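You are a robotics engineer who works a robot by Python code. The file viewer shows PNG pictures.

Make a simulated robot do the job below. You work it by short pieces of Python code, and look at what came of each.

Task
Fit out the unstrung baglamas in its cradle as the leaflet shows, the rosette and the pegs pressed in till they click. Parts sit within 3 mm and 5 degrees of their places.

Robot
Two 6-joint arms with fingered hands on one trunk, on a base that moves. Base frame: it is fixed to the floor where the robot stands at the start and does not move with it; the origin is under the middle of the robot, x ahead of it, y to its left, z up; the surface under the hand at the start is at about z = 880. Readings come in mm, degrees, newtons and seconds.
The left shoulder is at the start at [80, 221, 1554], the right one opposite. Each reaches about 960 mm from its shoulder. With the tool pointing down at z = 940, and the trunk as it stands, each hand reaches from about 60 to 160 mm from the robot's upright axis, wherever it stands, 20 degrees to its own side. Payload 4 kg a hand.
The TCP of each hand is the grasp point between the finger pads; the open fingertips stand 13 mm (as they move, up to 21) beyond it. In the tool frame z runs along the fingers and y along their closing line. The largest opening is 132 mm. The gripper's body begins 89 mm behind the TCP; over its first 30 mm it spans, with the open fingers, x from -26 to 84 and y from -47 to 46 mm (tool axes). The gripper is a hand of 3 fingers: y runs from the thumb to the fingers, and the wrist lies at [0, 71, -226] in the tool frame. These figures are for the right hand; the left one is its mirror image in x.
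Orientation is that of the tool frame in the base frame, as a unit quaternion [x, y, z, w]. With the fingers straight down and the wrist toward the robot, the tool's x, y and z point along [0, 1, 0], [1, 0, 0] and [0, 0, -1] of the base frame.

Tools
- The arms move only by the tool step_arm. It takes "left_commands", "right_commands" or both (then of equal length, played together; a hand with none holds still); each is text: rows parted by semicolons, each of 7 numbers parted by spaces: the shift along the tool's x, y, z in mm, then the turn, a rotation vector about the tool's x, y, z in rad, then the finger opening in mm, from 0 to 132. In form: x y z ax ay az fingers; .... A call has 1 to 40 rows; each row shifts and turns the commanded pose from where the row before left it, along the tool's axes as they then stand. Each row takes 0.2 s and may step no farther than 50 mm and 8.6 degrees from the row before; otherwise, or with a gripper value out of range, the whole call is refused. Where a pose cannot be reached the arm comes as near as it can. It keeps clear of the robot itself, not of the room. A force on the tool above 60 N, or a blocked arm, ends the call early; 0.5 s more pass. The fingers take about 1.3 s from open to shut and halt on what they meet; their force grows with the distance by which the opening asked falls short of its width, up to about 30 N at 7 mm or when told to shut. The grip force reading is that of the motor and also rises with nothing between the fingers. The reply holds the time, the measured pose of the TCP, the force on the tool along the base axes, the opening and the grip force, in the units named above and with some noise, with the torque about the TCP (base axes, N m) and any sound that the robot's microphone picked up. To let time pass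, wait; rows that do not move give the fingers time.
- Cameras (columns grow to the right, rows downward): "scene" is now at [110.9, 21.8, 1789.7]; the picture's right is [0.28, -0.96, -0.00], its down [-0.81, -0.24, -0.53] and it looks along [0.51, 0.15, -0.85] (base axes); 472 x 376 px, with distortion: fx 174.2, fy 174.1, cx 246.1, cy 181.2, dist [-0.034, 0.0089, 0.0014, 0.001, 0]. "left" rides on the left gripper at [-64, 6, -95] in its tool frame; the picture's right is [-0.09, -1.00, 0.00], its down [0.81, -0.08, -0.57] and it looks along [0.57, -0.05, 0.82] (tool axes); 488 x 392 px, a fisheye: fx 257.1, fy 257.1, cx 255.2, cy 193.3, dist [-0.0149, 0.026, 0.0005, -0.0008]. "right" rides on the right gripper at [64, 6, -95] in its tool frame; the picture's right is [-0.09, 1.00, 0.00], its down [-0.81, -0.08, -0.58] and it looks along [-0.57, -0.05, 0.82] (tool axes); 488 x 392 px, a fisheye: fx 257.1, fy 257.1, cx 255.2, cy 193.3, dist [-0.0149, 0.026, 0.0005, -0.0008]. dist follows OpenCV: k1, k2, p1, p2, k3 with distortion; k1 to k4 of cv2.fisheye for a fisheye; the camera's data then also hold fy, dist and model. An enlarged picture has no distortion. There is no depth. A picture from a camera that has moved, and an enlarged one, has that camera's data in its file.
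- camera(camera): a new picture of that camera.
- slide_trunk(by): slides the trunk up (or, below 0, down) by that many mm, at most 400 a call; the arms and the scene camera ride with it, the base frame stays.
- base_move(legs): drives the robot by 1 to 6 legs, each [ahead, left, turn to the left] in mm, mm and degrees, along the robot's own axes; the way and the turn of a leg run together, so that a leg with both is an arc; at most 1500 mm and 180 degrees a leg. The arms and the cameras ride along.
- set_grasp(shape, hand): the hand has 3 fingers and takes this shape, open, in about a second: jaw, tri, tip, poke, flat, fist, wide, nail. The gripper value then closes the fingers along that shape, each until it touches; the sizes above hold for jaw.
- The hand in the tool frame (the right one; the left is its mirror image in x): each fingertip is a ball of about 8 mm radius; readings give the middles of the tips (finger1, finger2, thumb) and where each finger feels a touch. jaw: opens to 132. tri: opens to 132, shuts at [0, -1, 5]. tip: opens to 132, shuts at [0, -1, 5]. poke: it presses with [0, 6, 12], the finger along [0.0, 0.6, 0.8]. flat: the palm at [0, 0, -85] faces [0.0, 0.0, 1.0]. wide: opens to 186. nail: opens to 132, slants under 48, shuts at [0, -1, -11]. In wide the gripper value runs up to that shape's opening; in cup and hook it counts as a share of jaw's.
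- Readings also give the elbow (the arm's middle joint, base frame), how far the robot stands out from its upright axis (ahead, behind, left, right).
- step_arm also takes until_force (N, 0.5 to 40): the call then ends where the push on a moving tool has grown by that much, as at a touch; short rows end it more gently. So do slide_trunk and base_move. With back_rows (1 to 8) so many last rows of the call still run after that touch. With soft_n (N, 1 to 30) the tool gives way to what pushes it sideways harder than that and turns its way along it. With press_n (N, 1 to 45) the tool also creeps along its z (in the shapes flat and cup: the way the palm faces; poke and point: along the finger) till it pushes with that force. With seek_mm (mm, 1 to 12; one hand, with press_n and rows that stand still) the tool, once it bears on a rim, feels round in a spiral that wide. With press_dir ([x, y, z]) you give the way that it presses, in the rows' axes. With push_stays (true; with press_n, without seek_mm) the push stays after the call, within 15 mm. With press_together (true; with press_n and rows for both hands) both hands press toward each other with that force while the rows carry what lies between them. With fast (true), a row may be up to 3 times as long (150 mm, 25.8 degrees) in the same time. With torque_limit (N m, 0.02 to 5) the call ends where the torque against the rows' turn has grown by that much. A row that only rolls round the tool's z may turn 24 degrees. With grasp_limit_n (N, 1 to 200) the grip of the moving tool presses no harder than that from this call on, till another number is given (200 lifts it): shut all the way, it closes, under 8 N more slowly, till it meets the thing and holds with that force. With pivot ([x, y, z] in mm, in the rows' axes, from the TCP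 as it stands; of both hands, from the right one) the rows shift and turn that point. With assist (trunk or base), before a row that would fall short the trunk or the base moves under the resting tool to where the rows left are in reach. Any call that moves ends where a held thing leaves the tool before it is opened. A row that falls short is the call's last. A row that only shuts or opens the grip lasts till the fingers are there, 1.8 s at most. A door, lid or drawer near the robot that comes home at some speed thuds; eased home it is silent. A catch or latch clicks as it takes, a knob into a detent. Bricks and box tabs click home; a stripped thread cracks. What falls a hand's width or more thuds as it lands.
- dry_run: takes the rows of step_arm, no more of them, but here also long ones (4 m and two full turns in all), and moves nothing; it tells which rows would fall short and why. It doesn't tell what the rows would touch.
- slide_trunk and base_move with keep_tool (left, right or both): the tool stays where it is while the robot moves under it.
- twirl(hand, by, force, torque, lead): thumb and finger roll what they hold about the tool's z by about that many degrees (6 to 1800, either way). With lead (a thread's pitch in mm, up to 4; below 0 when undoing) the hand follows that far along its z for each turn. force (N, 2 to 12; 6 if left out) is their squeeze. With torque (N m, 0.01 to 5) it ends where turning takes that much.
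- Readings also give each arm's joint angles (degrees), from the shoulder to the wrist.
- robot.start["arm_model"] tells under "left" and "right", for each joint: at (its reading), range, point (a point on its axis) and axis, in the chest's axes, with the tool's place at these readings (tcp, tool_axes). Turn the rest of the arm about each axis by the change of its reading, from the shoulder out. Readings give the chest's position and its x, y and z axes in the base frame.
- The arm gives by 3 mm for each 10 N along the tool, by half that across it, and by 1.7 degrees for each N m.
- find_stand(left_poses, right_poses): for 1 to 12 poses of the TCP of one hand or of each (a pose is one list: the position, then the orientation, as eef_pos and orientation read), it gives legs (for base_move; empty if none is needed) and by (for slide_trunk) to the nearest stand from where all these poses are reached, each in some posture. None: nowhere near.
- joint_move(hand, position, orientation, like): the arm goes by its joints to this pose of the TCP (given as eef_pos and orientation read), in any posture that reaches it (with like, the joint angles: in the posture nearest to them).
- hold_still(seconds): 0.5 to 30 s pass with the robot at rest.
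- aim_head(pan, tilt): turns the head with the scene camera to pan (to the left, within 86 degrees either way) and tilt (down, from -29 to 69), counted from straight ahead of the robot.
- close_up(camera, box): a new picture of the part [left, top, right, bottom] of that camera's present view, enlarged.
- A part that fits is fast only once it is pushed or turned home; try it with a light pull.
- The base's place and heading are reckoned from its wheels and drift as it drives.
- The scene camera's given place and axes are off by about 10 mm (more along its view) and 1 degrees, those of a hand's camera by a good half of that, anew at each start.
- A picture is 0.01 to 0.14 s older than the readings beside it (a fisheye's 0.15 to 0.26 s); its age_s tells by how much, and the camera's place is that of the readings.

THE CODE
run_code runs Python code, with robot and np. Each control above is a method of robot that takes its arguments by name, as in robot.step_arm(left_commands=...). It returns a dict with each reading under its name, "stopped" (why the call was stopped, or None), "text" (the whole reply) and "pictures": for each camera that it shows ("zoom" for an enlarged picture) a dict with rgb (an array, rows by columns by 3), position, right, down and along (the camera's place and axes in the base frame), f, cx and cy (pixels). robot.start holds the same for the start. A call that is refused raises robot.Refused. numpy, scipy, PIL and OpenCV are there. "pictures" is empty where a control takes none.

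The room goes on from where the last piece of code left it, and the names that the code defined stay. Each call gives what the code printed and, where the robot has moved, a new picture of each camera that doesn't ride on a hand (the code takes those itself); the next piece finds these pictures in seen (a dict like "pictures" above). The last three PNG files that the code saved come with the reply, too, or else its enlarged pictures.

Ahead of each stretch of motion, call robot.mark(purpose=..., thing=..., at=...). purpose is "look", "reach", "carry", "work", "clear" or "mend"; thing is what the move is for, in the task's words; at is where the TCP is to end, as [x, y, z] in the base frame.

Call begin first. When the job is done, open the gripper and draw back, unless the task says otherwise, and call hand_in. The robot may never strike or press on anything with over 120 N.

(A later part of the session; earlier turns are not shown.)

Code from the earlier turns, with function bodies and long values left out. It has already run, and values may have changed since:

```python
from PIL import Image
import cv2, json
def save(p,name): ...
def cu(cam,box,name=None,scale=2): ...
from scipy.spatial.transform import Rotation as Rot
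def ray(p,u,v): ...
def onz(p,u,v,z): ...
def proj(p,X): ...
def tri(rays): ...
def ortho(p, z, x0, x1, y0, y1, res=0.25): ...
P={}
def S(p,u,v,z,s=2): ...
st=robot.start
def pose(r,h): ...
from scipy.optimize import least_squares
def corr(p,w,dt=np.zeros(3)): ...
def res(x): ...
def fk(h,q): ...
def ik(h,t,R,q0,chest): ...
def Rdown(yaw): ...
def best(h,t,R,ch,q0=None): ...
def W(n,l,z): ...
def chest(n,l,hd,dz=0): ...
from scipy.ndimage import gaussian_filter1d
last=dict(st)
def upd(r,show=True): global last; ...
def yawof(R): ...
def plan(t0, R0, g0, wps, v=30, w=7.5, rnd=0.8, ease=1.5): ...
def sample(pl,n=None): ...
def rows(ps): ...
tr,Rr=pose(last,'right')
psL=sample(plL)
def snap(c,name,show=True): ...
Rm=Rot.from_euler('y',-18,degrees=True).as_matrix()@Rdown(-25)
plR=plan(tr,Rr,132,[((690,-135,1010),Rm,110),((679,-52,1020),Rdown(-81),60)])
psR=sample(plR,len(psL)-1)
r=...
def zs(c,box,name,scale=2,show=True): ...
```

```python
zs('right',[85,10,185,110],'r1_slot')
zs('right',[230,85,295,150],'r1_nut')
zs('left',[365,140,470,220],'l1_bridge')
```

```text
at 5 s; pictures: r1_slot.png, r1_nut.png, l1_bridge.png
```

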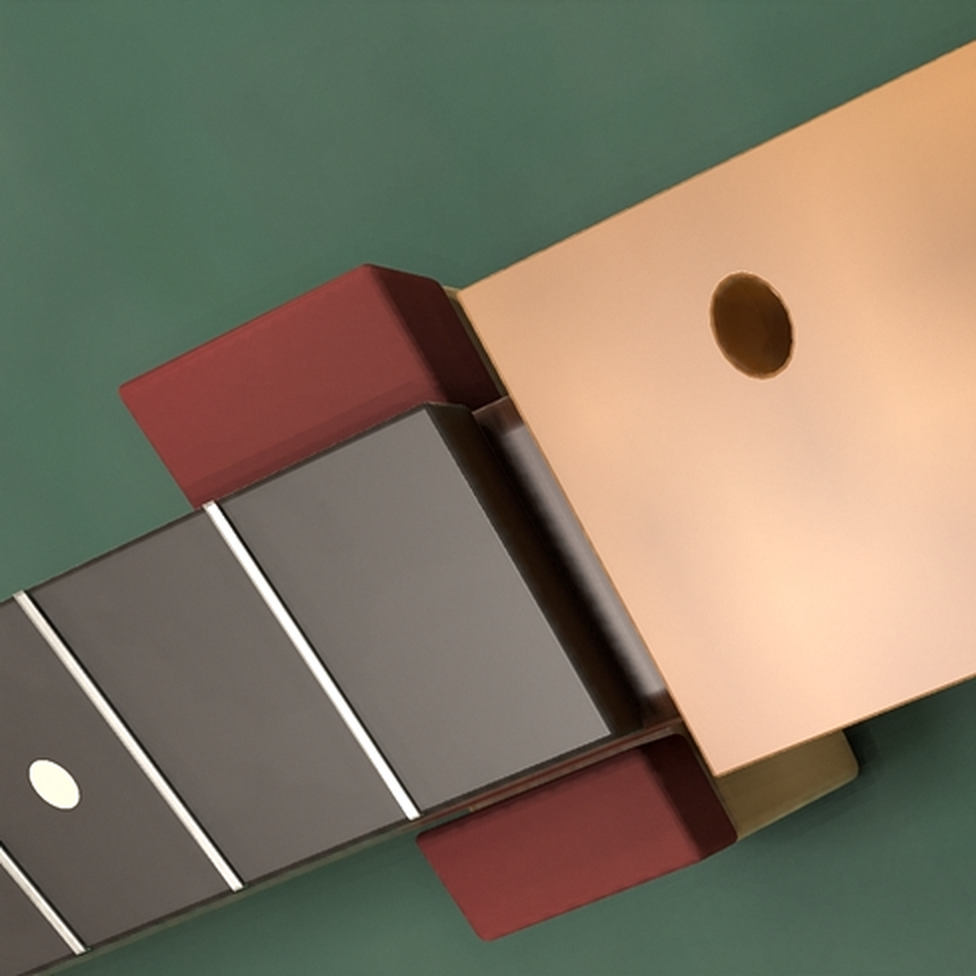

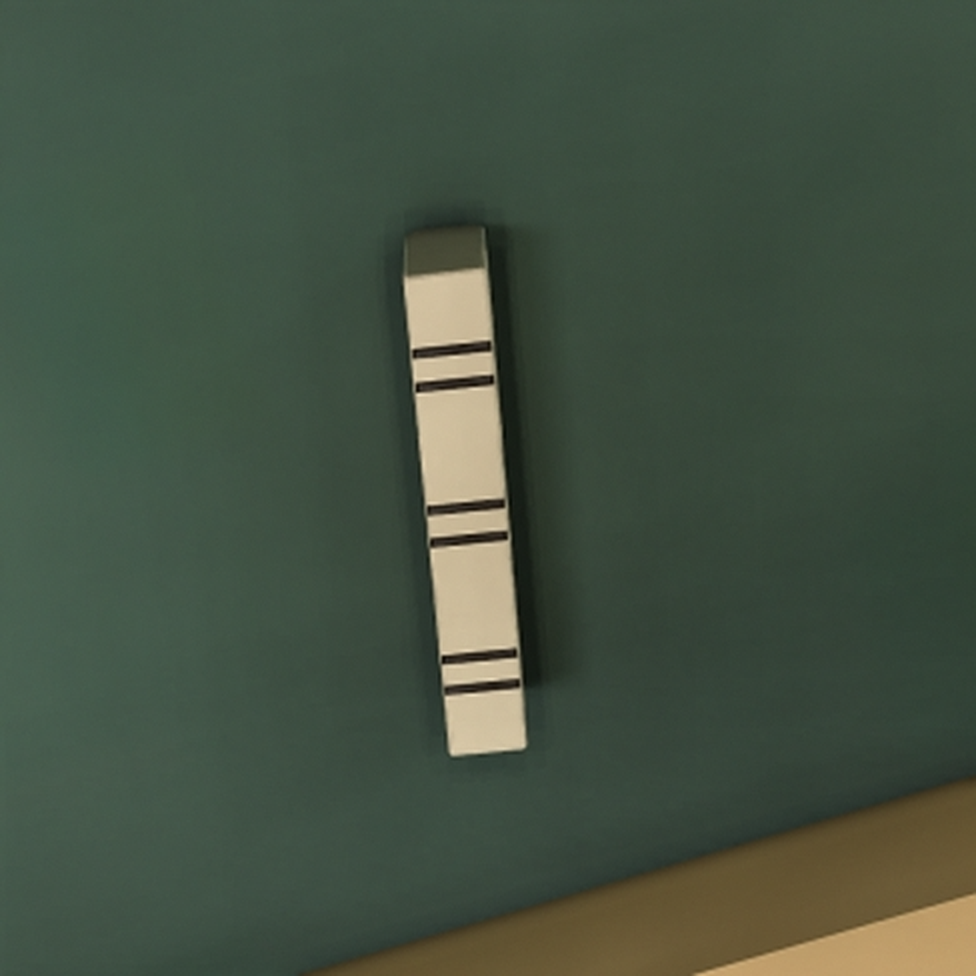

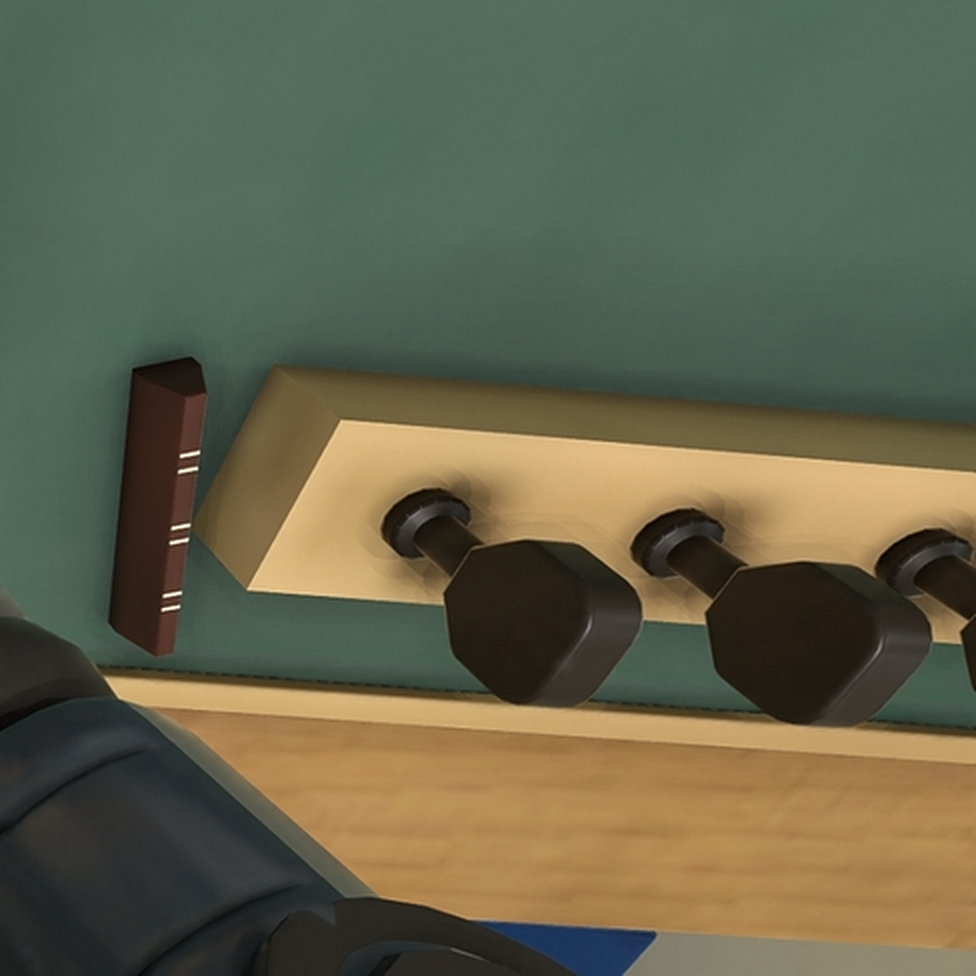

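```python
import time
def hires(c,name,region=(0,0,488,300),tile=110,K=4):
    t0=time.time(); base=snap(c,name+'_lo',False); H,Wd=base['rgb'].shape[:2]
    big=cv2.resize(base['rgb'],(Wd*K,H*K),interpolation=cv2.INTER_CUBIC)
    q=dict(base); q.update(f=base['f']*K,fy=base['fy']*K,cx=(base['cx']+.5)*K-.5,cy=(base['cy']+.5)*K-.5)
    x0,y0,x1,y1=region; nx=int(np.ceil((x1-x0)/tile)); ny=int(np.ceil((y1-y0)/tile))
    xs=np.linspace(x0,x1,nx+1).astype(int); ys=np.linspace(y0,y1,ny+1).astype(int)
    for i in range(nx):
        for j in range(ny):
            z=cu(c,[max(xs[i]-6,0),max(ys[j]-6,0),min(xs[i+1]+6,Wd),min(ys[j+1]+6,H)])
            U,V=np.meshgrid(np.arange(xs[i]*K,xs[i+1]*K),np.arange(ys[j]*K,ys[j+1]*K))
            x=(U-q['cx'])/q['f']; y=(V-q['cy'])/q['fy']; k=q['dist']
            if q['model']=='fisheye':
                td=np.hypot(x,y)+1e-9; t=td.copy()
                for _ in range(12): t=td/(1+k[0]*t**2+k[1]*t**4+k[2]*t**6+k[3]*t**8)
                s=np.tan(t)/td; xx=x*s; yy=y*s
            else:
                w=cv2.undistortPoints(np.stack([x,y],-1).reshape(-1,1,2),np.eye(3),np.array(k)).reshape(*x.shape,2); xx=w[...,0]; yy=w[...,1]
            mu=(z['cx']+z['f']*xx).astype(np.float32); mv=(z['cy']+z['f']*yy).astype(np.float32)
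            im=cv2.remap(np.ascontiguousarray(z['rgb']),mu,mv,cv2.INTER_CUBIC); ok=(mu>=0)&(mv>=0)&(mu<z['rgb'].shape[1]-1)&(mv<z['rgb'].shape[0]-1)
            sub=big[ys[j]*K:ys[j+1]*K,xs[i]*K:xs[i+1]*K]; sub[ok]=im[ok]
    q['rgb']=big; P[name]=q; print(name,'took',round(time.time()-t0,1)); return q
hires('right','R1',(0,0,400,250)); hires('left','L1',(0,0,488,220))
Image.fromarray(P['R1']['rgb'][:1000,:1600]).save('a.png'); Image.fromarray(P['L1']['rgb'][:880]).save('b.png')
```

```text
R1 took 10.3
L1 took 8.7
at 5 s; pictures: a.png, b.png
```

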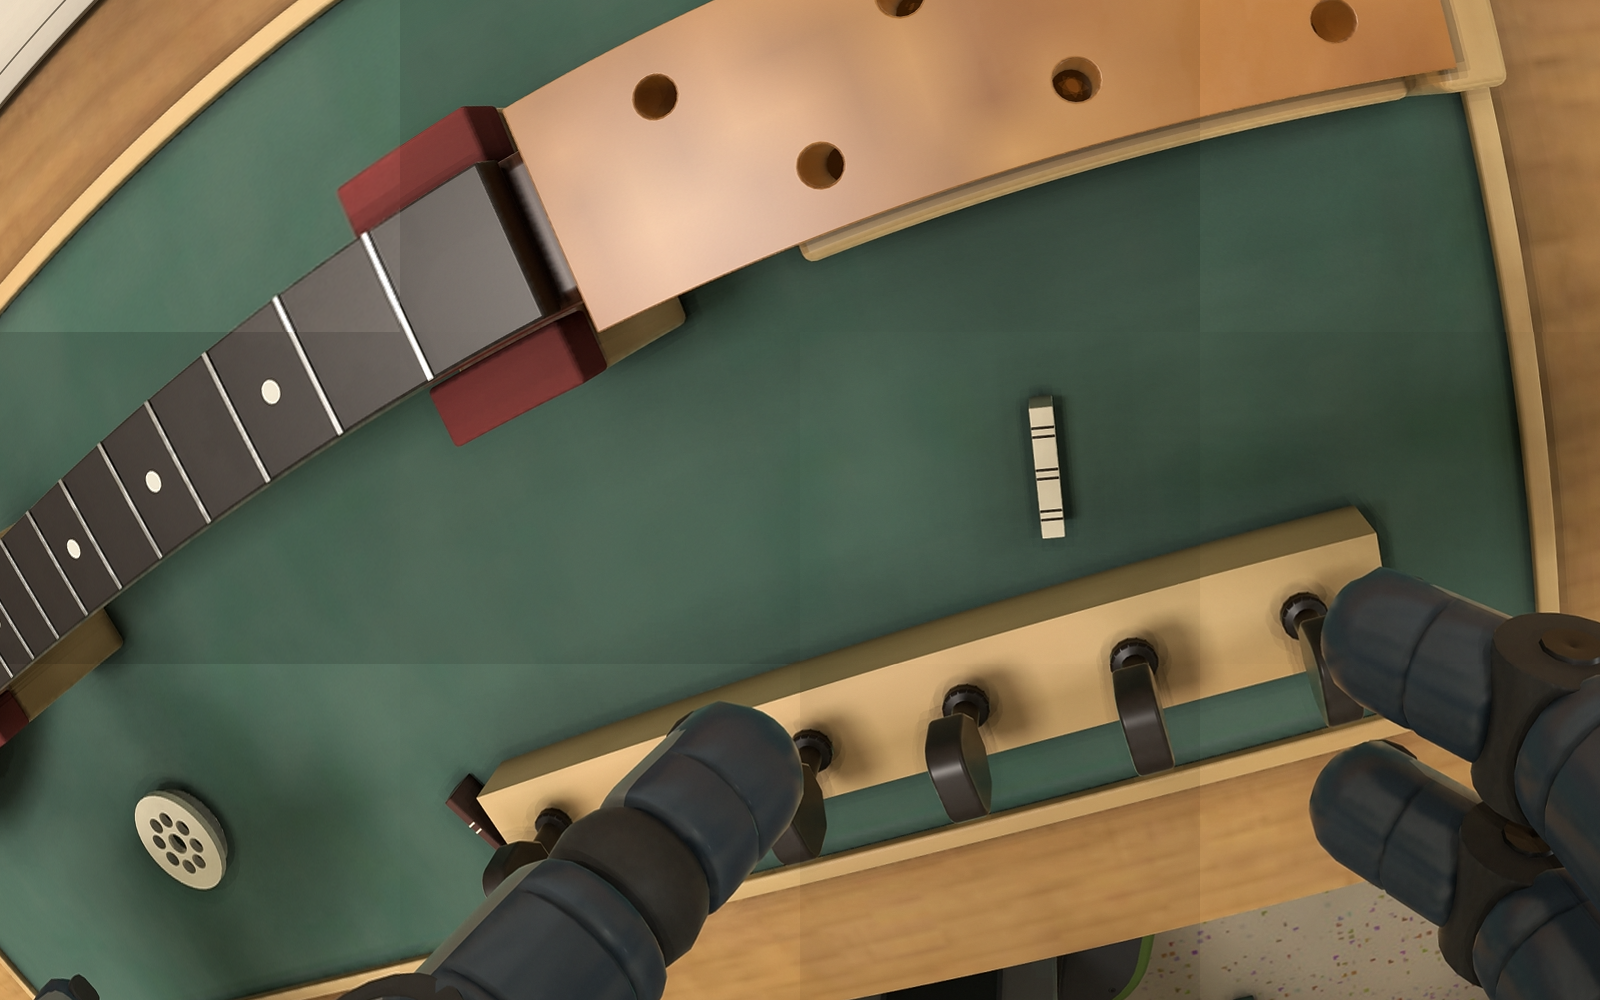

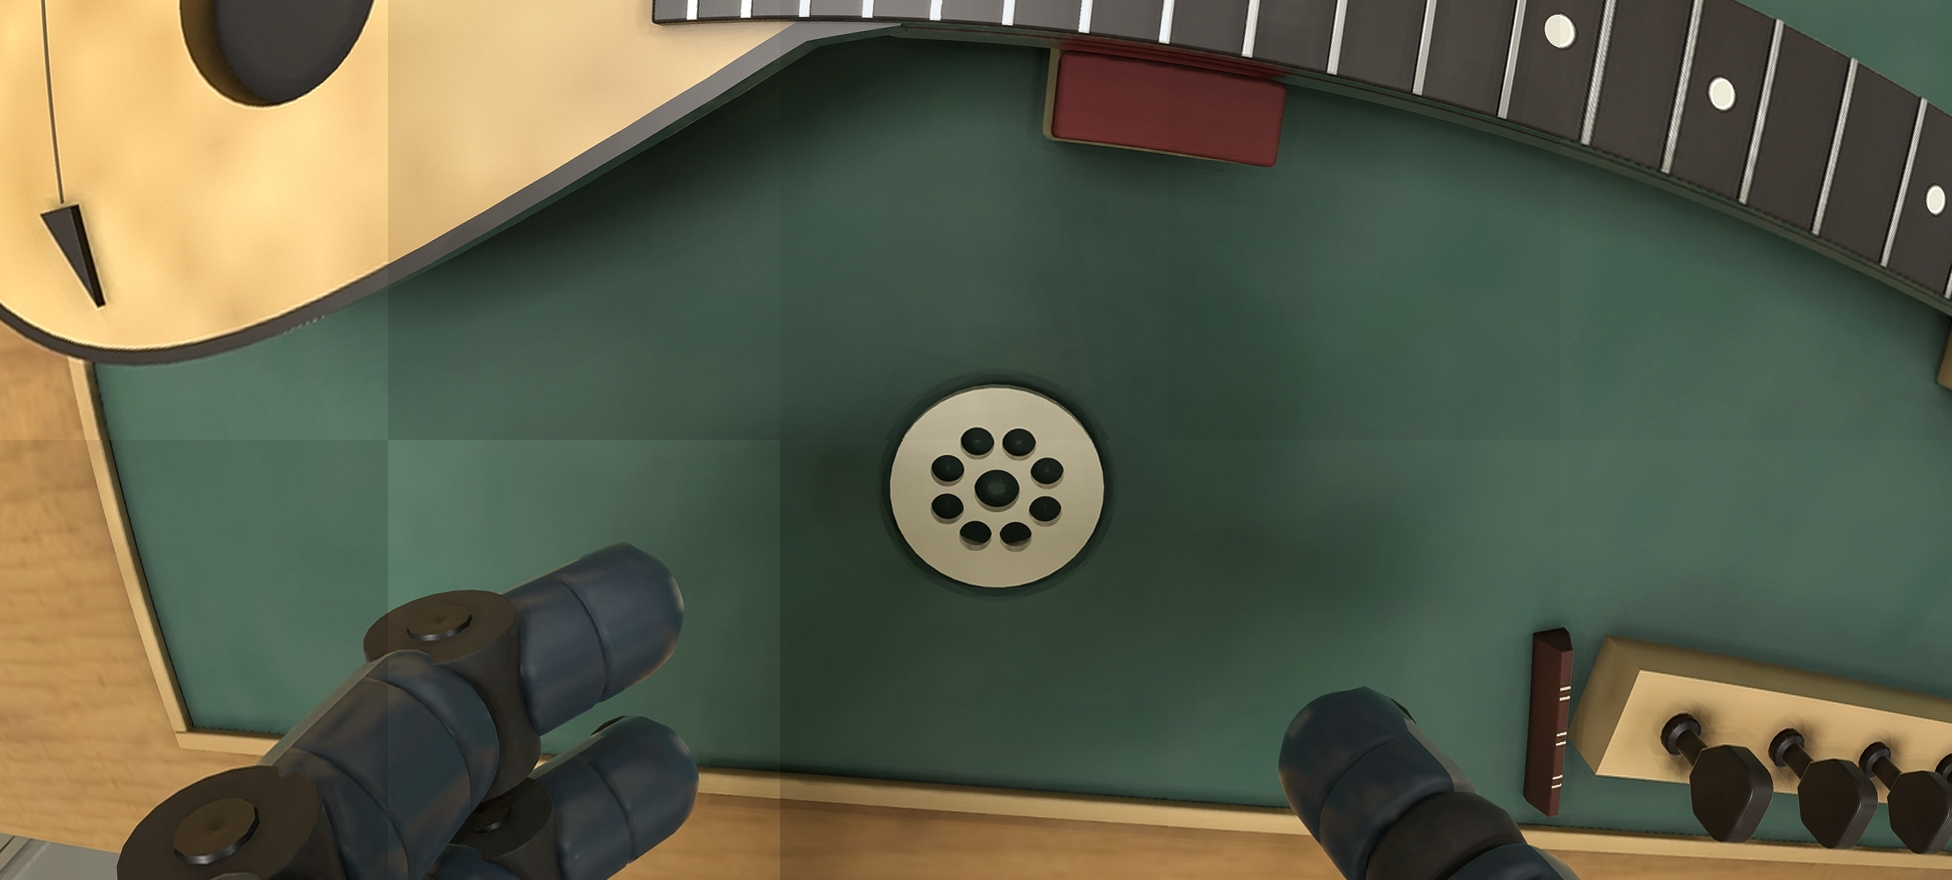

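```python
print('dot7',tri([ray(P['R1'],73,548),ray(P['L1'],1936,199)]))
print('ros',tri([ray(P['R1'],178,841),ray(P['L1'],997,490)]))
print('rackTL',tri([ray(P['R1'],478,797),ray(P['L1'],1641,671)]))
print('rackTR',tri([ray(P['R1'],1374,533),ray(P['r0_pegs'],729/2,817/2)]))
x,y,hd=last['robot x, y, heading']; tgt=W(85,58,0); turn=21.5-hd
d=Rot.from_euler('z',-(hd+turn/2),degrees=True).apply(tgt-[x,y,0])/np.sinc(turn/2/180); print(d,turn)
for h in ['left','right']:
    print(h,ik(h,*pose(last,h),last[h+'_joint angles'],chest(85,58,21.5)))
robot.mark(purpose='reach',thing='rosette, nut and pegs: a stand square to the cradle',at=[547,250,1000])
r=upd(robot.base_move(legs=[[round(d[0],1),round(d[1],1),round(turn,1)]],keep_tool='both'))
```

```text
dot7 (array([680.79, 155.97, 963.23]), [0.66, 0.66])
ros (array([536.25, 250.79, 894.39]), [0.14, 0.14])
rackTL (array([576.23,  96.85, 906.24]), [0.19, 0.19])
rackTR (array([ 672.64, -122.43,  926.45]), [0.61, 0.61])
[69.89 72.87  0.  ] 21.9
left (array([-21.8 ,  13.82,   0.  ,  86.81,  37.23, -84.63, 113.61]), np.float64(2.6946295404828298e-12))
right (array([  25.09,   15.12,    0.  ,   88.6 ,   41.35, -108.49,   89.41]), np.float64(2.588398880872838e-13))
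time_s: 8.9
left_eef_pos: [544.9, 247.7, 1001.3]
left_orientation: [-0.187, 0.982, 0.0, -0.001]
left_ft_force: [0.5, -1.1, 0.6]
left_ft_torque: [0.0, 0.01, -0.02]
left_gripper_width: 69.1
left_grip_force: 0.1
left_shape: jaw
left_fingertips: [[-11.9, 43.6, 4.8], [11.8, 43.1, 4.7], [-0.3, -43.7, 4.1]]
left_joint angles: [-22.6, 14.1, 0.0, 87.1, 36.6, -84.9, 114.2]
left_elbow: [173.0, 317.5, 1199.3]
right_eef_pos: [674.1, -53.0, 1022.1]
right_orientation: [0.997, 0.08, -0.001, -0.003]
right_ft_force: [-0.4, 0.2, -0.1]
right_ft_torque: [0.01, -0.01, -0.02]
right_gripper_width: 60.0
right_grip_force: 0.1
right_shape: jaw
right_fingertips: [[12.0, 37.5, 5.0], [-12.3, 38.4, 4.6], [-0.9, -39.1, 3.3]]
right_joint angles: [25.9, 15.0, 0.0, 89.4, 41.9, -109.3, 89.5]
right_elbow: [343.4, -96.5, 1202.5]
trunk travel left (down, up): [-806.0, 34.0]
robot x, y, heading: [50.3, 84.1, 21.6]
stands out: [613.0, 290.0, 313.0, 492.0]
chest position: [55.6, 84.1, 1554.0]
chest axes: [[0.9273, 0.3743, -0.0022], [-0.3743, 0.9273, 0.0011], [0.0025, -0.0002, 1.0]]
head pan, tilt: [16.1, 57.8]
at 9 s; pictures: scene
```

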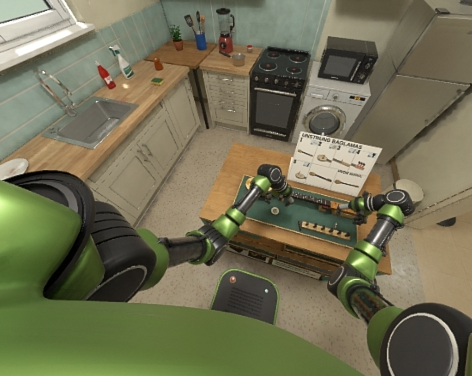

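```python
hires('right','R2',(0,0,400,250)); hires('left','L2',(0,0,488,220))
def sphere_outline(p,Xc,r,n=60):
    o=p['position']; d=Xc-o; D=np.linalg.norm(d); d=d/D; a=np.cross(d,[.3,.5,.8]); a/=np.linalg.norm(a); b=np.cross(d,a)
    th=np.linspace(0,2*np.pi,n); rr=r*np.sqrt(1-(r/D)**2); c=Xc-d*r*r/D
    return proj(p,c+rr*(np.outer(np.cos(th),a)+np.outer(np.sin(th),b)))
def draw(im,pts,col=(255,0,0),th=1,closed=False):
    cv2.polylines(im,[np.round(np.asarray(pts)*16).astype(np.int32)],closed,col,th,cv2.LINE_AA,4)
for h,n in [('right','R2'),('left','L2')]:
    p=P[n]; t,R=p['tcp']; im=p['rgb'].copy(); print(R.T@(p['position']-t))
    for f in last[h+'_fingertips']: draw(im,sphere_outline(p,t+R@np.array(f),8))
    Image.fromarray(im[450:1000,450:1600]).save(n+'.png')
p=snap('scene','S2lo',False)
zs('scene',[236,165,366,262],'S2')
```

```text
R2 took 10.1
L2 took 8.8
[ 63.89   3.07 -95.52]
[-62.46   5.38 -96.52]
at 9 s; pictures: R2.png, L2.png, S2.png
```

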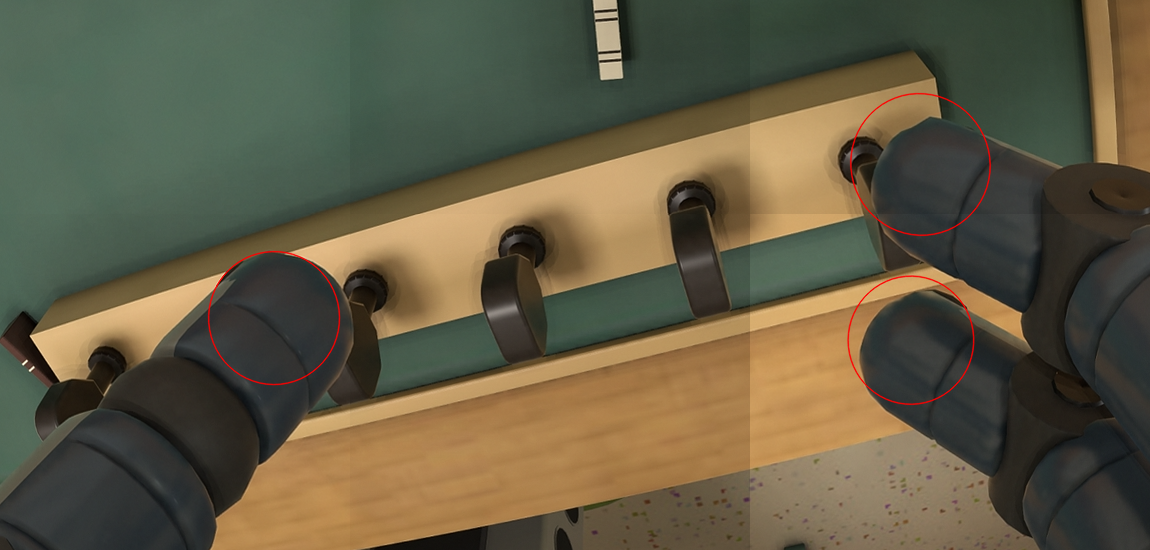

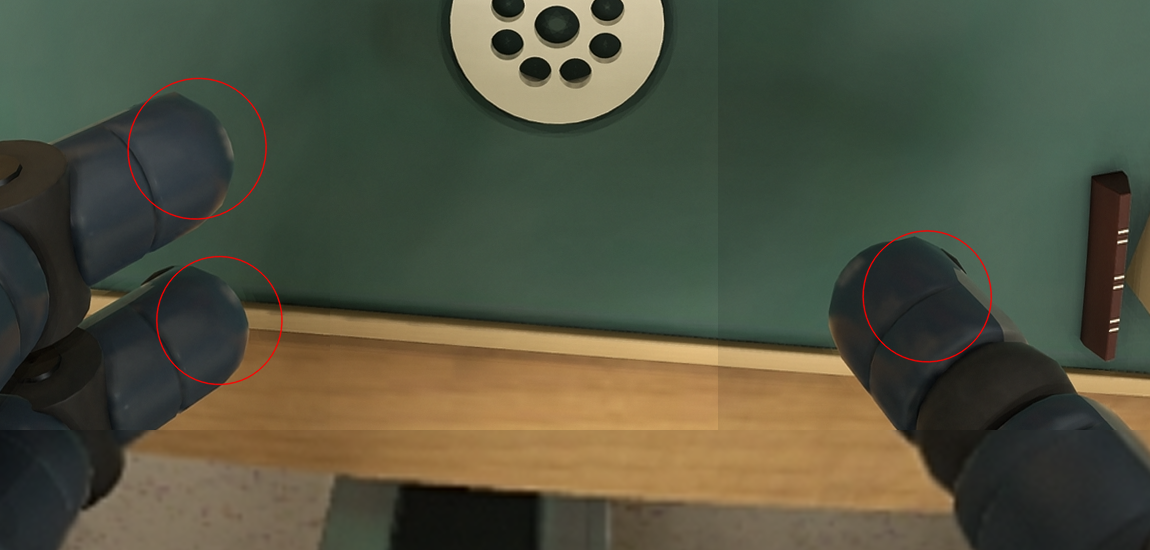

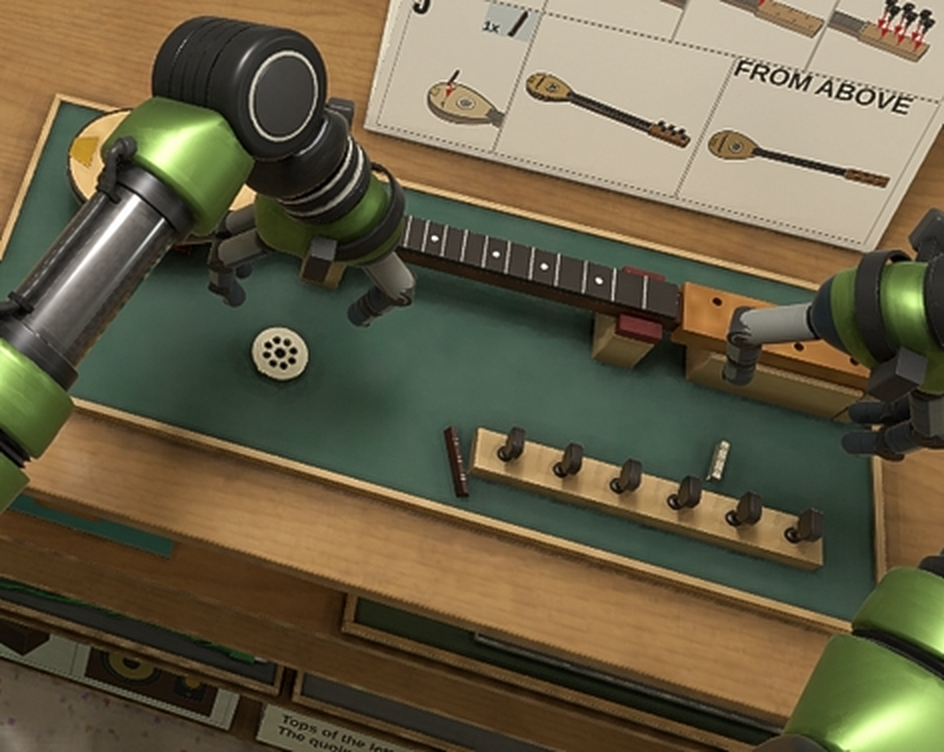

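```python
from scipy.ndimage import map_coordinates, gaussian_filter
def samp(p,uv):
    if '_f' not in p: p['_f']=gaussian_filter(p['rgb'].astype(np.float32),(0.7,0.7,0))
    return np.stack([map_coordinates(p['_f'][...,c],[uv[...,1],uv[...,0]],order=1,mode='nearest') for c in range(3)],-1)
def peak(prof,xs,pol=0):
    g=np.gradient(gaussian_filter1d(prof,1.0,axis=1),axis=1)
    m=np.linalg.norm(g,axis=2) if pol==0 else np.maximum(pol*g.sum(2),0)
    i=np.clip(m[:,1:-1].argmax(1)+1,1,m.shape[1]-2); k=np.arange(len(i)); a,b,c=m[k,i-1],m[k,i],m[k,i+1]
    off=np.clip(.5*(a-c)/np.minimum(a-2*b+c,-1e-6),-1,1)
    return xs[i]+off*(xs[1]-xs[0]),b
def inside(p,uv,m=2): return (uv[...,0]>m)&(uv[...,1]>m)&(uv[...,0]<p['rgb'].shape[1]-1-m)&(uv[...,1]<p['rgb'].shape[0]-1-m)
def circ(p,X,r,pol=0,band=None,arc=(0,360),it=3,fixr=False):
    X=np.array(X,float); band=band or 0.4*r
    for k in range(it):
        th=np.radians(np.linspace(*arc,72,endpoint=False)); e=np.stack([np.cos(th),np.sin(th),0*th],1); rs=r+np.linspace(-band,band,33)
        uv=proj(p,X+e[:,None,:]*rs[None,:,None]); rr,w=peak(samp(p,uv),rs,pol); ok=inside(p,uv).all(1); ok&=w>0.15*np.median(w[ok])
        pts=(X+e*rr[:,None])[ok,:2]
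        s=least_squares(lambda c:np.hypot(*(pts-c[:2]).T)-(r if fixr else c[2]),[X[0],X[1],r],loss='cauchy',f_scale=0.08)
        X[:2]=s.x[:2]; r=r if fixr else s.x[2]; band=max(band*.6,.5)
    return X,r,float(np.median(np.abs(s.fun)))
def edge(p,A,B,band=6,pol=0,trim=.12):
    a=ray(p,*A)[1]; b=ray(p,*B)[1]; o=p['position']
    for k in range(2):
        ts=np.linspace(trim,1-trim,30); uv=proj(p,o+100*(a+np.outer(ts,b-a))); tg=np.gradient(uv,axis=0); tg/=np.linalg.norm(tg,axis=1)[:,None]; nn=np.stack([-tg[:,1],tg[:,0]],1)
        xs=np.linspace(-band,band,int(4*band)+1); off,w=peak(samp(p,uv[:,None]+nn[:,None]*xs[None,:,None]),xs,pol)
        c=np.polyfit(ts,off,1); s=least_squares(lambda c:np.polyval(c,ts)-off,c,loss='cauchy',f_scale=.4); q=uv+nn*np.polyval(s.x,ts)[:,None]
        N=np.cross(ray(p,*q[0])[1],ray(p,*q[-1])[1]); N/=np.linalg.norm(N); a=a-N*(N@a); b=b-N*(N@b); band=max(band/2,2)
    return N
def corner(p,C0,A,B,band=6):
    d=np.cross(edge(p,C0,A,band),edge(p,C0,B,band)); d*=np.sign(d@ray(p,*C0)[1]); return proj(p,p['position']+d/np.linalg.norm(d)*100)
def sheet(items,name,half=30,mag=4,cols=6):
    tiles=[]
    for lab,p,uv in items:
        M=np.array([[mag,0,half*mag-mag*uv[0]],[0,mag,half*mag-mag*uv[1]]],float)
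        im=cv2.warpAffine(np.ascontiguousarray(p['rgb']),M,(2*half*mag,2*half*mag),flags=cv2.INTER_CUBIC); c=half*mag
        im=(255*(im/255.)**.7).astype(np.uint8)
        for a,b in [((c-14,c),(c-4,c)),((c+4,c),(c+14,c)),((c,c-14),(c,c-4)),((c,c+4),(c,c+14))]: cv2.line(im,a,b,(255,0,0),1)
        cv2.putText(im,lab,(3,14),0,.45,(0,255,255),1); tiles.append(im)
    while len(tiles)%cols: tiles.append(tiles[0]*0)
    Image.fromarray(np.vstack([np.hstack(tiles[i:i+cols]) for i in range(0,len(tiles),cols)])).save(name)
OBS={}
def addc(n,pid,uv,z,r,pol=0,sig=None,**k):
    p=P[n]; X,rr,e=circ(p,onz(p,*uv,z),r,pol,**k); OBS[n,pid]=proj(p,X); print(n,pid,X,'r',round(rr,2),'res',round(e,3))
for n in ['R1','R2']:
    sh=np.zeros(2) if n=='R1' else np.array([10,-3])
    for pid,uv in [('d3',(271,391)),('d5',(153,482)),('d7',(73,548))]: addc(n,pid,uv+(sh*.4),963,2.2,-1,band=2)
    for pid,uv in [('h1',(655,96)),('h2',(820,165)),('h4',(1076,79)),('h6',(1333,20))]: addc(n,pid,uv+sh,962,3.2,1,band=2.2)
    addc(n,'ros',(178,841),894,21,-1,band=4)
for n in ['L1','L2']:
    for pid,uv in [('d12',(1560,31)),('d10',(1722,94)),('d7',(1936,199))]: addc(n,pid,uv,963,2.2,-1,band=2)
    addc(n,'ros',(997,488),894,21,-1,band=4)
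addc('l0','d10',(807/2,295/2),963,2.2,-1,band=1.5); addc('l0','d7',(791/2,124/2),963,2.2,-1,band=1.5)
sheet([(n+' '+k,P[n],uv) for (n,k),uv in OBS.items()],'a.png',half=36,mag=3,cols=7)
```

```text
R1 d3 [707.93  85.64 963.  ] r 2.25 res 0.022
R1 d5 [693.14 122.87 963.  ] r 2.24 res 0.024
R1 d7 [680.03 155.89 963.  ] r 2.24 res 0.032
R1 h1 [749.37   7.76 962.  ] r 3.51 res 0.039
R1 h2 [737.67 -17.41 962.  ] r 3.55 res 0.05
R1 h4 [751.97 -53.3  962.  ] r 3.43 res 0.022
R1 h6 [766.14 -89.18 962.  ] r 3.42 res 0.019
R1 ros [534.73 252.56 894.  ] r 21.59 res 0.119
R2 d3 [703.89  87.27 963.  ] r 1.6 res 0.28
R2 d5 [687.97 124.67 963.  ] r 1.86 res 0.169
R2 d7 [676.87 156.76 963.  ] r 1.73 res 0.324
R2 h1 [747.62   7.15 962.  ] r 3.52 res 0.033
R2 h2 [735.86 -18.01 962.  ] r 3.55 res 0.054
R2 h4 [750.14 -53.98 962.  ] r 3.44 res 0.024
R2 h6 [764.27 -89.98 962.  ] r 3.44 res 0.018
R2 ros [533.31 252.29 894.  ] r 21.58 res 0.118
L1 d12 [654.16 226.27 963.  ] r 2.29 res 0.019
L1 d10 [664.16 200.56 963.  ] r 2.32 res 0.016
L1 d7 [681.47 156.   963.  ] r 2.31 res 0.019
L1 ros [535.83 250.82 894.  ] r 22.28 res 0.02
L2 d12 [652.06 224.25 963.  ] r 1.98 res 0.34
L2 d10 [660.89 199.38 963.  ] r 3.12 res 0.335
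L2 d7 [679.87 155.38 963.  ] r 1.69 res 0.198
L2 ros [538.38 248.04 894.  ] r 22.15 res 0.022
l0 d10 [667.04 202.61 963.  ] r 2.22 res 0.127
l0 d7 [684.44 158.17 963.  ] r 2.3 res 0.065
at 9 s; pictures: a.png
```

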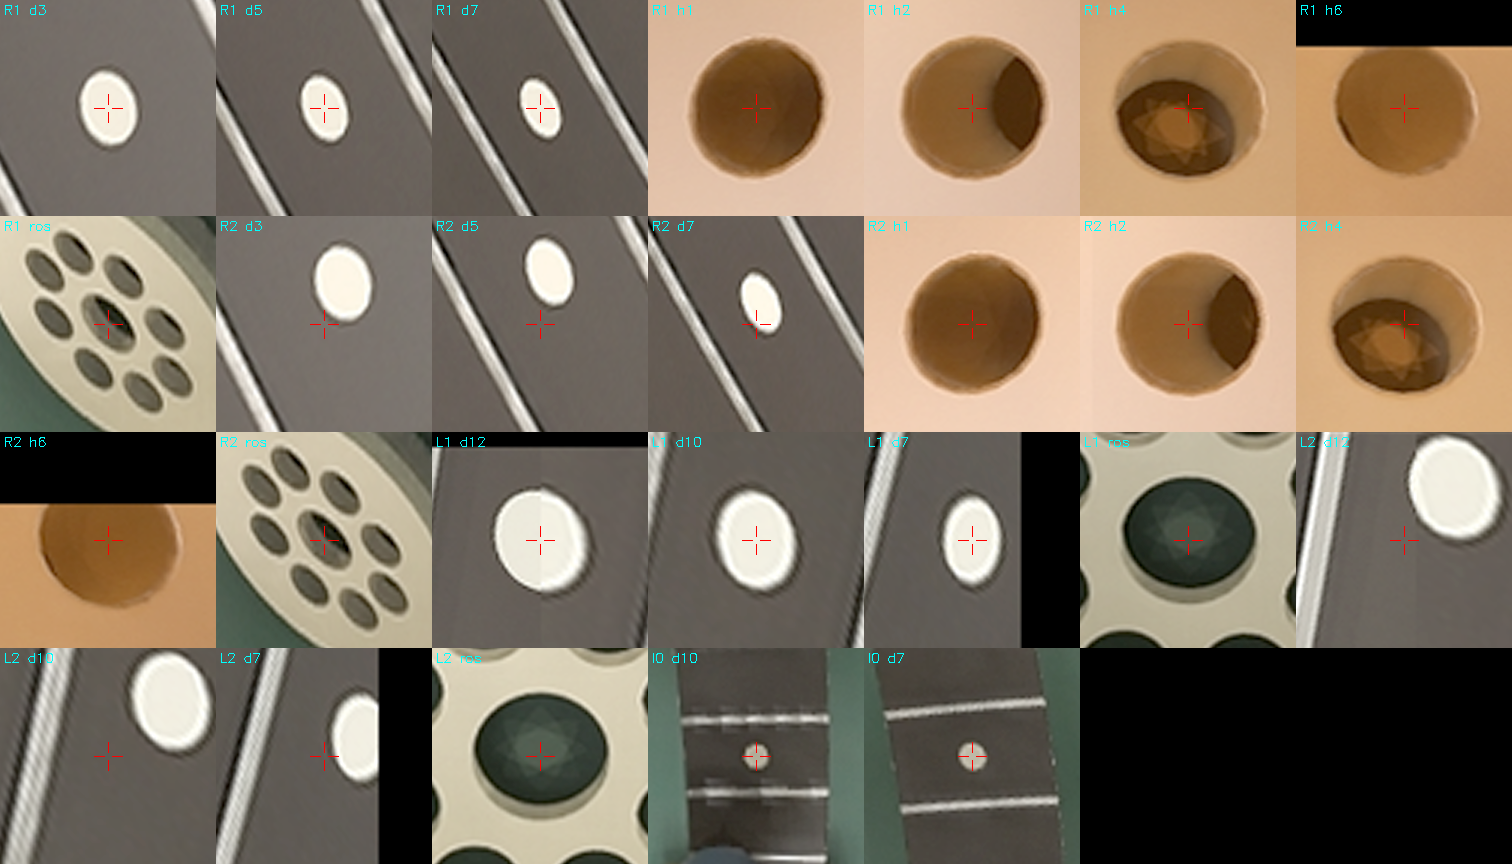

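```python
for i in range(3):
    r=upd(robot.hold_still(seconds=0.5),False)
    for h in ['left','right']:
        p=robot.camera(camera=h)['pictures'][h]; t,R=pose(last,h)
        print(h,t,last[h+'_orientation'],p['position'],R.T@(p['position']-t),np.round(R.T@p['along'],4).tolist(),np.round(R.T@p['right'],4).tolist())
print(r['text'])
print(P['R2']['position'],P['L2']['position'])
for h,n in [('left','l0'),('left','L1'),('left','L2'),('right','r0'),('right','R1'),('right','R2')]:
    p=P[n]; t,R=p['tcp'] if 'tcp' in p else pose(st,h)
    print(n,R.T@(p['position']-t),np.round(R.T@p['along'],4).tolist(),np.round(R.T@p['right'],4).tolist())
```

```text
left [ 545.   248.  1001.2] [-0.187, 0.982, 0.0, -0.001] [ 601.4  275.9 1097.5] [-62.52   5.25 -96.42] [0.573, -0.052, 0.8178] [-0.0917, -0.9958, 0.0009]
right [ 674.  -53. 1022.] [0.997, 0.08, 0.0, -0.003] [ 737.9  -46.3 1117.4] [ 64.2    3.   -95.39] [-0.5743, -0.0532, 0.817] [-0.092, 0.9958, 0.0002]
left [ 544.9  248.1 1001.1] [-0.187, 0.982, 0.0, -0.001] [ 601.3  276.1 1097.4] [-62.55   5.35 -96.42] [0.5732, -0.0521, 0.8177] [-0.0917, -0.9958, 0.0009]
right [ 674.   -52.8 1022. ] [0.997, 0.08, 0.0, -0.003] [ 737.9  -46.1 1117.3] [ 64.2    3.01 -95.29] [-0.5743, -0.0531, 0.8169] [-0.092, 0.9958, 0.0001]
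left [ 544.9  248.1 1001.1] [-0.187, 0.982, 0.0, -0.001] [ 601.3  276.1 1097.5] [-62.55   5.35 -96.52] [0.5731, -0.0521, 0.8178] [-0.0918, -0.9957, 0.0009]
right [ 674.   -52.9 1022. ] [0.997, 0.08, 0.0, -0.003] [ 737.9  -46.2 1117.4] [ 64.2    3.   -95.39] [-0.5742, -0.0531, 0.817] [-0.092, 0.9958, 0.0001]
time_s: 10.5
left_eef_pos: [544.9, 248.1, 1001.1]
left_orientation: [-0.187, 0.982, 0.0, -0.001]
left_ft_force: [-0.2, 0.5, -0.5]
left_mean force: [-0.18, 0.64, -0.21]
left_ft_torque: [0.03, 0.02, 0.02]
left_gripper_width: 69.1
left_grip_force: 0.1
left_shape: jaw
left_fingertips: [[-11.9, 43.6, 4.8], [11.8, 43.1, 4.7], [-0.3, -43.7, 4.1]]
left_joint angles: [-22.6, 14.1, 0.0, 87.1, 36.7, -84.9, 114.2]
left_elbow: [173.0, 317.5, 1199.3]
right_eef_pos: [674.0, -52.9, 1022.0]
right_orientation: [0.997, 0.08, 0.0, -0.003]
right_ft_force: [0.2, -0.5, 0.1]
right_mean force: [-0.39, 0.1, 0.02]
right_ft_torque: [-0.03, 0.0, 0.02]
right_gripper_width: 60.0
right_grip_force: 0.0
right_shape: jaw
right_fingertips: [[12.0, 37.5, 5.0], [-12.3, 38.4, 4.6], [-0.9, -39.1, 3.3]]
right_joint angles: [25.9, 14.9, 0.0, 89.5, 41.9, -109.3, 89.5]
right_elbow: [343.4, -96.5, 1202.5]
trunk travel left (down, up): [-806.0, 34.0]
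robot x, y, heading: [50.3, 84.1, 21.6]
stands out: [613.0, 290.0, 313.0, 491.0]
chest position: [55.8, 84.5, 1554.0]
chest axes: [[0.9273, 0.3743, -0.0024], [-0.3743, 0.9273, 0.0009], [0.0026, 0.0001, 1.0]]
head pan, tilt: [16.1, 57.8]
[ 737.9  -46.4 1117.5] [ 601.2  275.7 1097.7]
l0 [-62.97   5.23 -95.78] [0.5726, -0.0512, 0.8183] [-0.0915, -0.9958, 0.0018]
L1 [-62.27   6.44 -96.39] [0.5726, -0.052, 0.8183] [-0.0916, -0.9958, 0.001]
L2 [-62.46   5.38 -96.52] [0.5728, -0.0517, 0.818] [-0.0916, -0.9958, 0.0013]
r0 [ 65.07   7.17 -94.9 ] [-0.5712, -0.053, 0.8191] [-0.0932, 0.9957, -0.0005]
R1 [ 64.95   4.63 -94.54] [-0.5731, -0.0528, 0.8177] [-0.0926, 0.9956, -0.0005]
R2 [ 63.89   3.07 -95.52] [-0.5724, -0.0533, 0.8182] [-0.092, 0.9958, 0.0006]
at 10 s; pictures: scene
```

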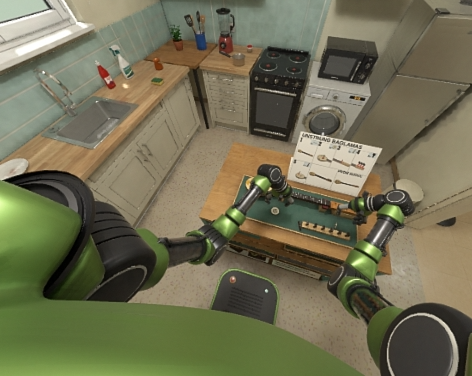

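```python
def blob(p,uv,h=30,pol=1):
    u,v=map(int,uv); u0=max(u-h,0); v0=max(v-h,0); w=p['rgb'][v0:v+h,u0:u+h].astype(float).mean(2)*pol
    m=(w>(np.median(w)+w.max())/2).astype(np.uint8); m=cv2.erode(m,np.ones((max(h//4,1),)*2,np.uint8)); n,lab,stt,cen=cv2.connectedComponentsWithStats(m)
    k=1+np.argmax(stt[1:,4]); return cen[k]+[u0,v0]
for pid in ['d3','d5','d7']: addc('R2',pid,blob(P['R2'],OBS['R1',pid]+[10,-10],26),963,2.25,-1,band=1.2)
for pid in ['d12','d10','d7']: addc('L2',pid,blob(P['L2'],OBS['L1',pid]+[14,-14],30),963,2.25,-1,band=1.2)
def addk(n,pid,C0,A,B,band=6): OBS[n,pid]=corner(P[n],C0,A,B,band); return OBS[n,pid]
def shift(n0,n1,uv,z,d): return proj(P[n1],onz(P[n0],*uv,z)+d)
KR={'rkTL':((478,797),(660,735),(503,843),905),'rkTR':((1374,533),(1150,588),(1380,563),905),
 'rkBL':((501,762),(800,663),(478,797),886),'rkBR':((1356,507),(1100,574),(1374,533),886),
 'hdNL':((598,331),(545,205),(780,253),962),'hdFL':((503,108),(545,205),(680,12),962),
 'fbN':((543,314),(510,238),(440,374),963),'fbF':((477,164),(510,238),(378,227),963),
 'nutNL':((1042,538),(1033,440),(1065,536),895),'nutNR':((1065,536),(1057,445),(1042,538),895),
 'nutFL':((1029,408),(1038,500),(1053,406),895),'nutFR':((1053,406),(1061,495),(1029,408),895),
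 'padN':((458,446),(434,396),(570,388),950),'padF':((338,191),(354,230),(455,112),950)}
for pid,(c,a,b,z) in KR.items():
    addk('R1',pid,c,a,b,5); d=np.array([-1.7,-.6,0]); addk('R2',pid,*[shift('R1','R2',x,z,d) for x in (OBS['R1',pid],a,b)],5)
KL={'rkTL':((1641,671),(1900,714),(1598,770),905),'rkNL':((1596,774),(1641,671),(1690,784),905),'rkBL':((1607,635),(1900,687),(1570,734),886),
 'pad2a':((1276,166),(1285,90),(1070,141),950),'triN':((100,307),(42,214),(104,300),960),'trayNL':((178,748),(150,640),(270,754),895)}
del KL['triN']
for pid,(c,a,b,z) in KL.items():
    addk('L1',pid,c,a,b,5); d=np.array([2.5,-2.8,0]); addk('L2',pid,*[shift('L1','L2',x,z,d) for x in (OBS['L1',pid],a,b)],6)
addk('r0_pegs','rkTR',(729/2,817/2),(600/2,450/2),(485/2,938/2),4); addk('r0_pegs','rkNR',(485/2,938/2),(300/2,550/2),(729/2,817/2),4)
sheet([(n+' '+k,P[n],uv) for (n,k),uv in OBS.items() if k in KR or k in KL or n=='r0_pegs'],'a.png',half=26,mag=3,cols=9)
zs('scene',[258,200,322,250],'S2a'); zs('scene',[300,195,360,243],'S2b')
```

```text
R2 d3 [706.29  85.15 963.  ] r 2.25 res 0.021
R2 d5 [691.56 122.41 963.  ] r 2.25 res 0.032
R2 d7 [678.51 155.39 963.  ] r 2.24 res 0.033
L2 d12 [655.74 223.57 963.  ] r 2.27 res 0.024
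L2 d10 [665.58 198.06 963.  ] r 2.29 res 0.017
L2 d7 [682.6  153.85 963.  ] r 2.28 res 0.019
at 10 s; pictures: a.png, S2a.png, S2b.png
```

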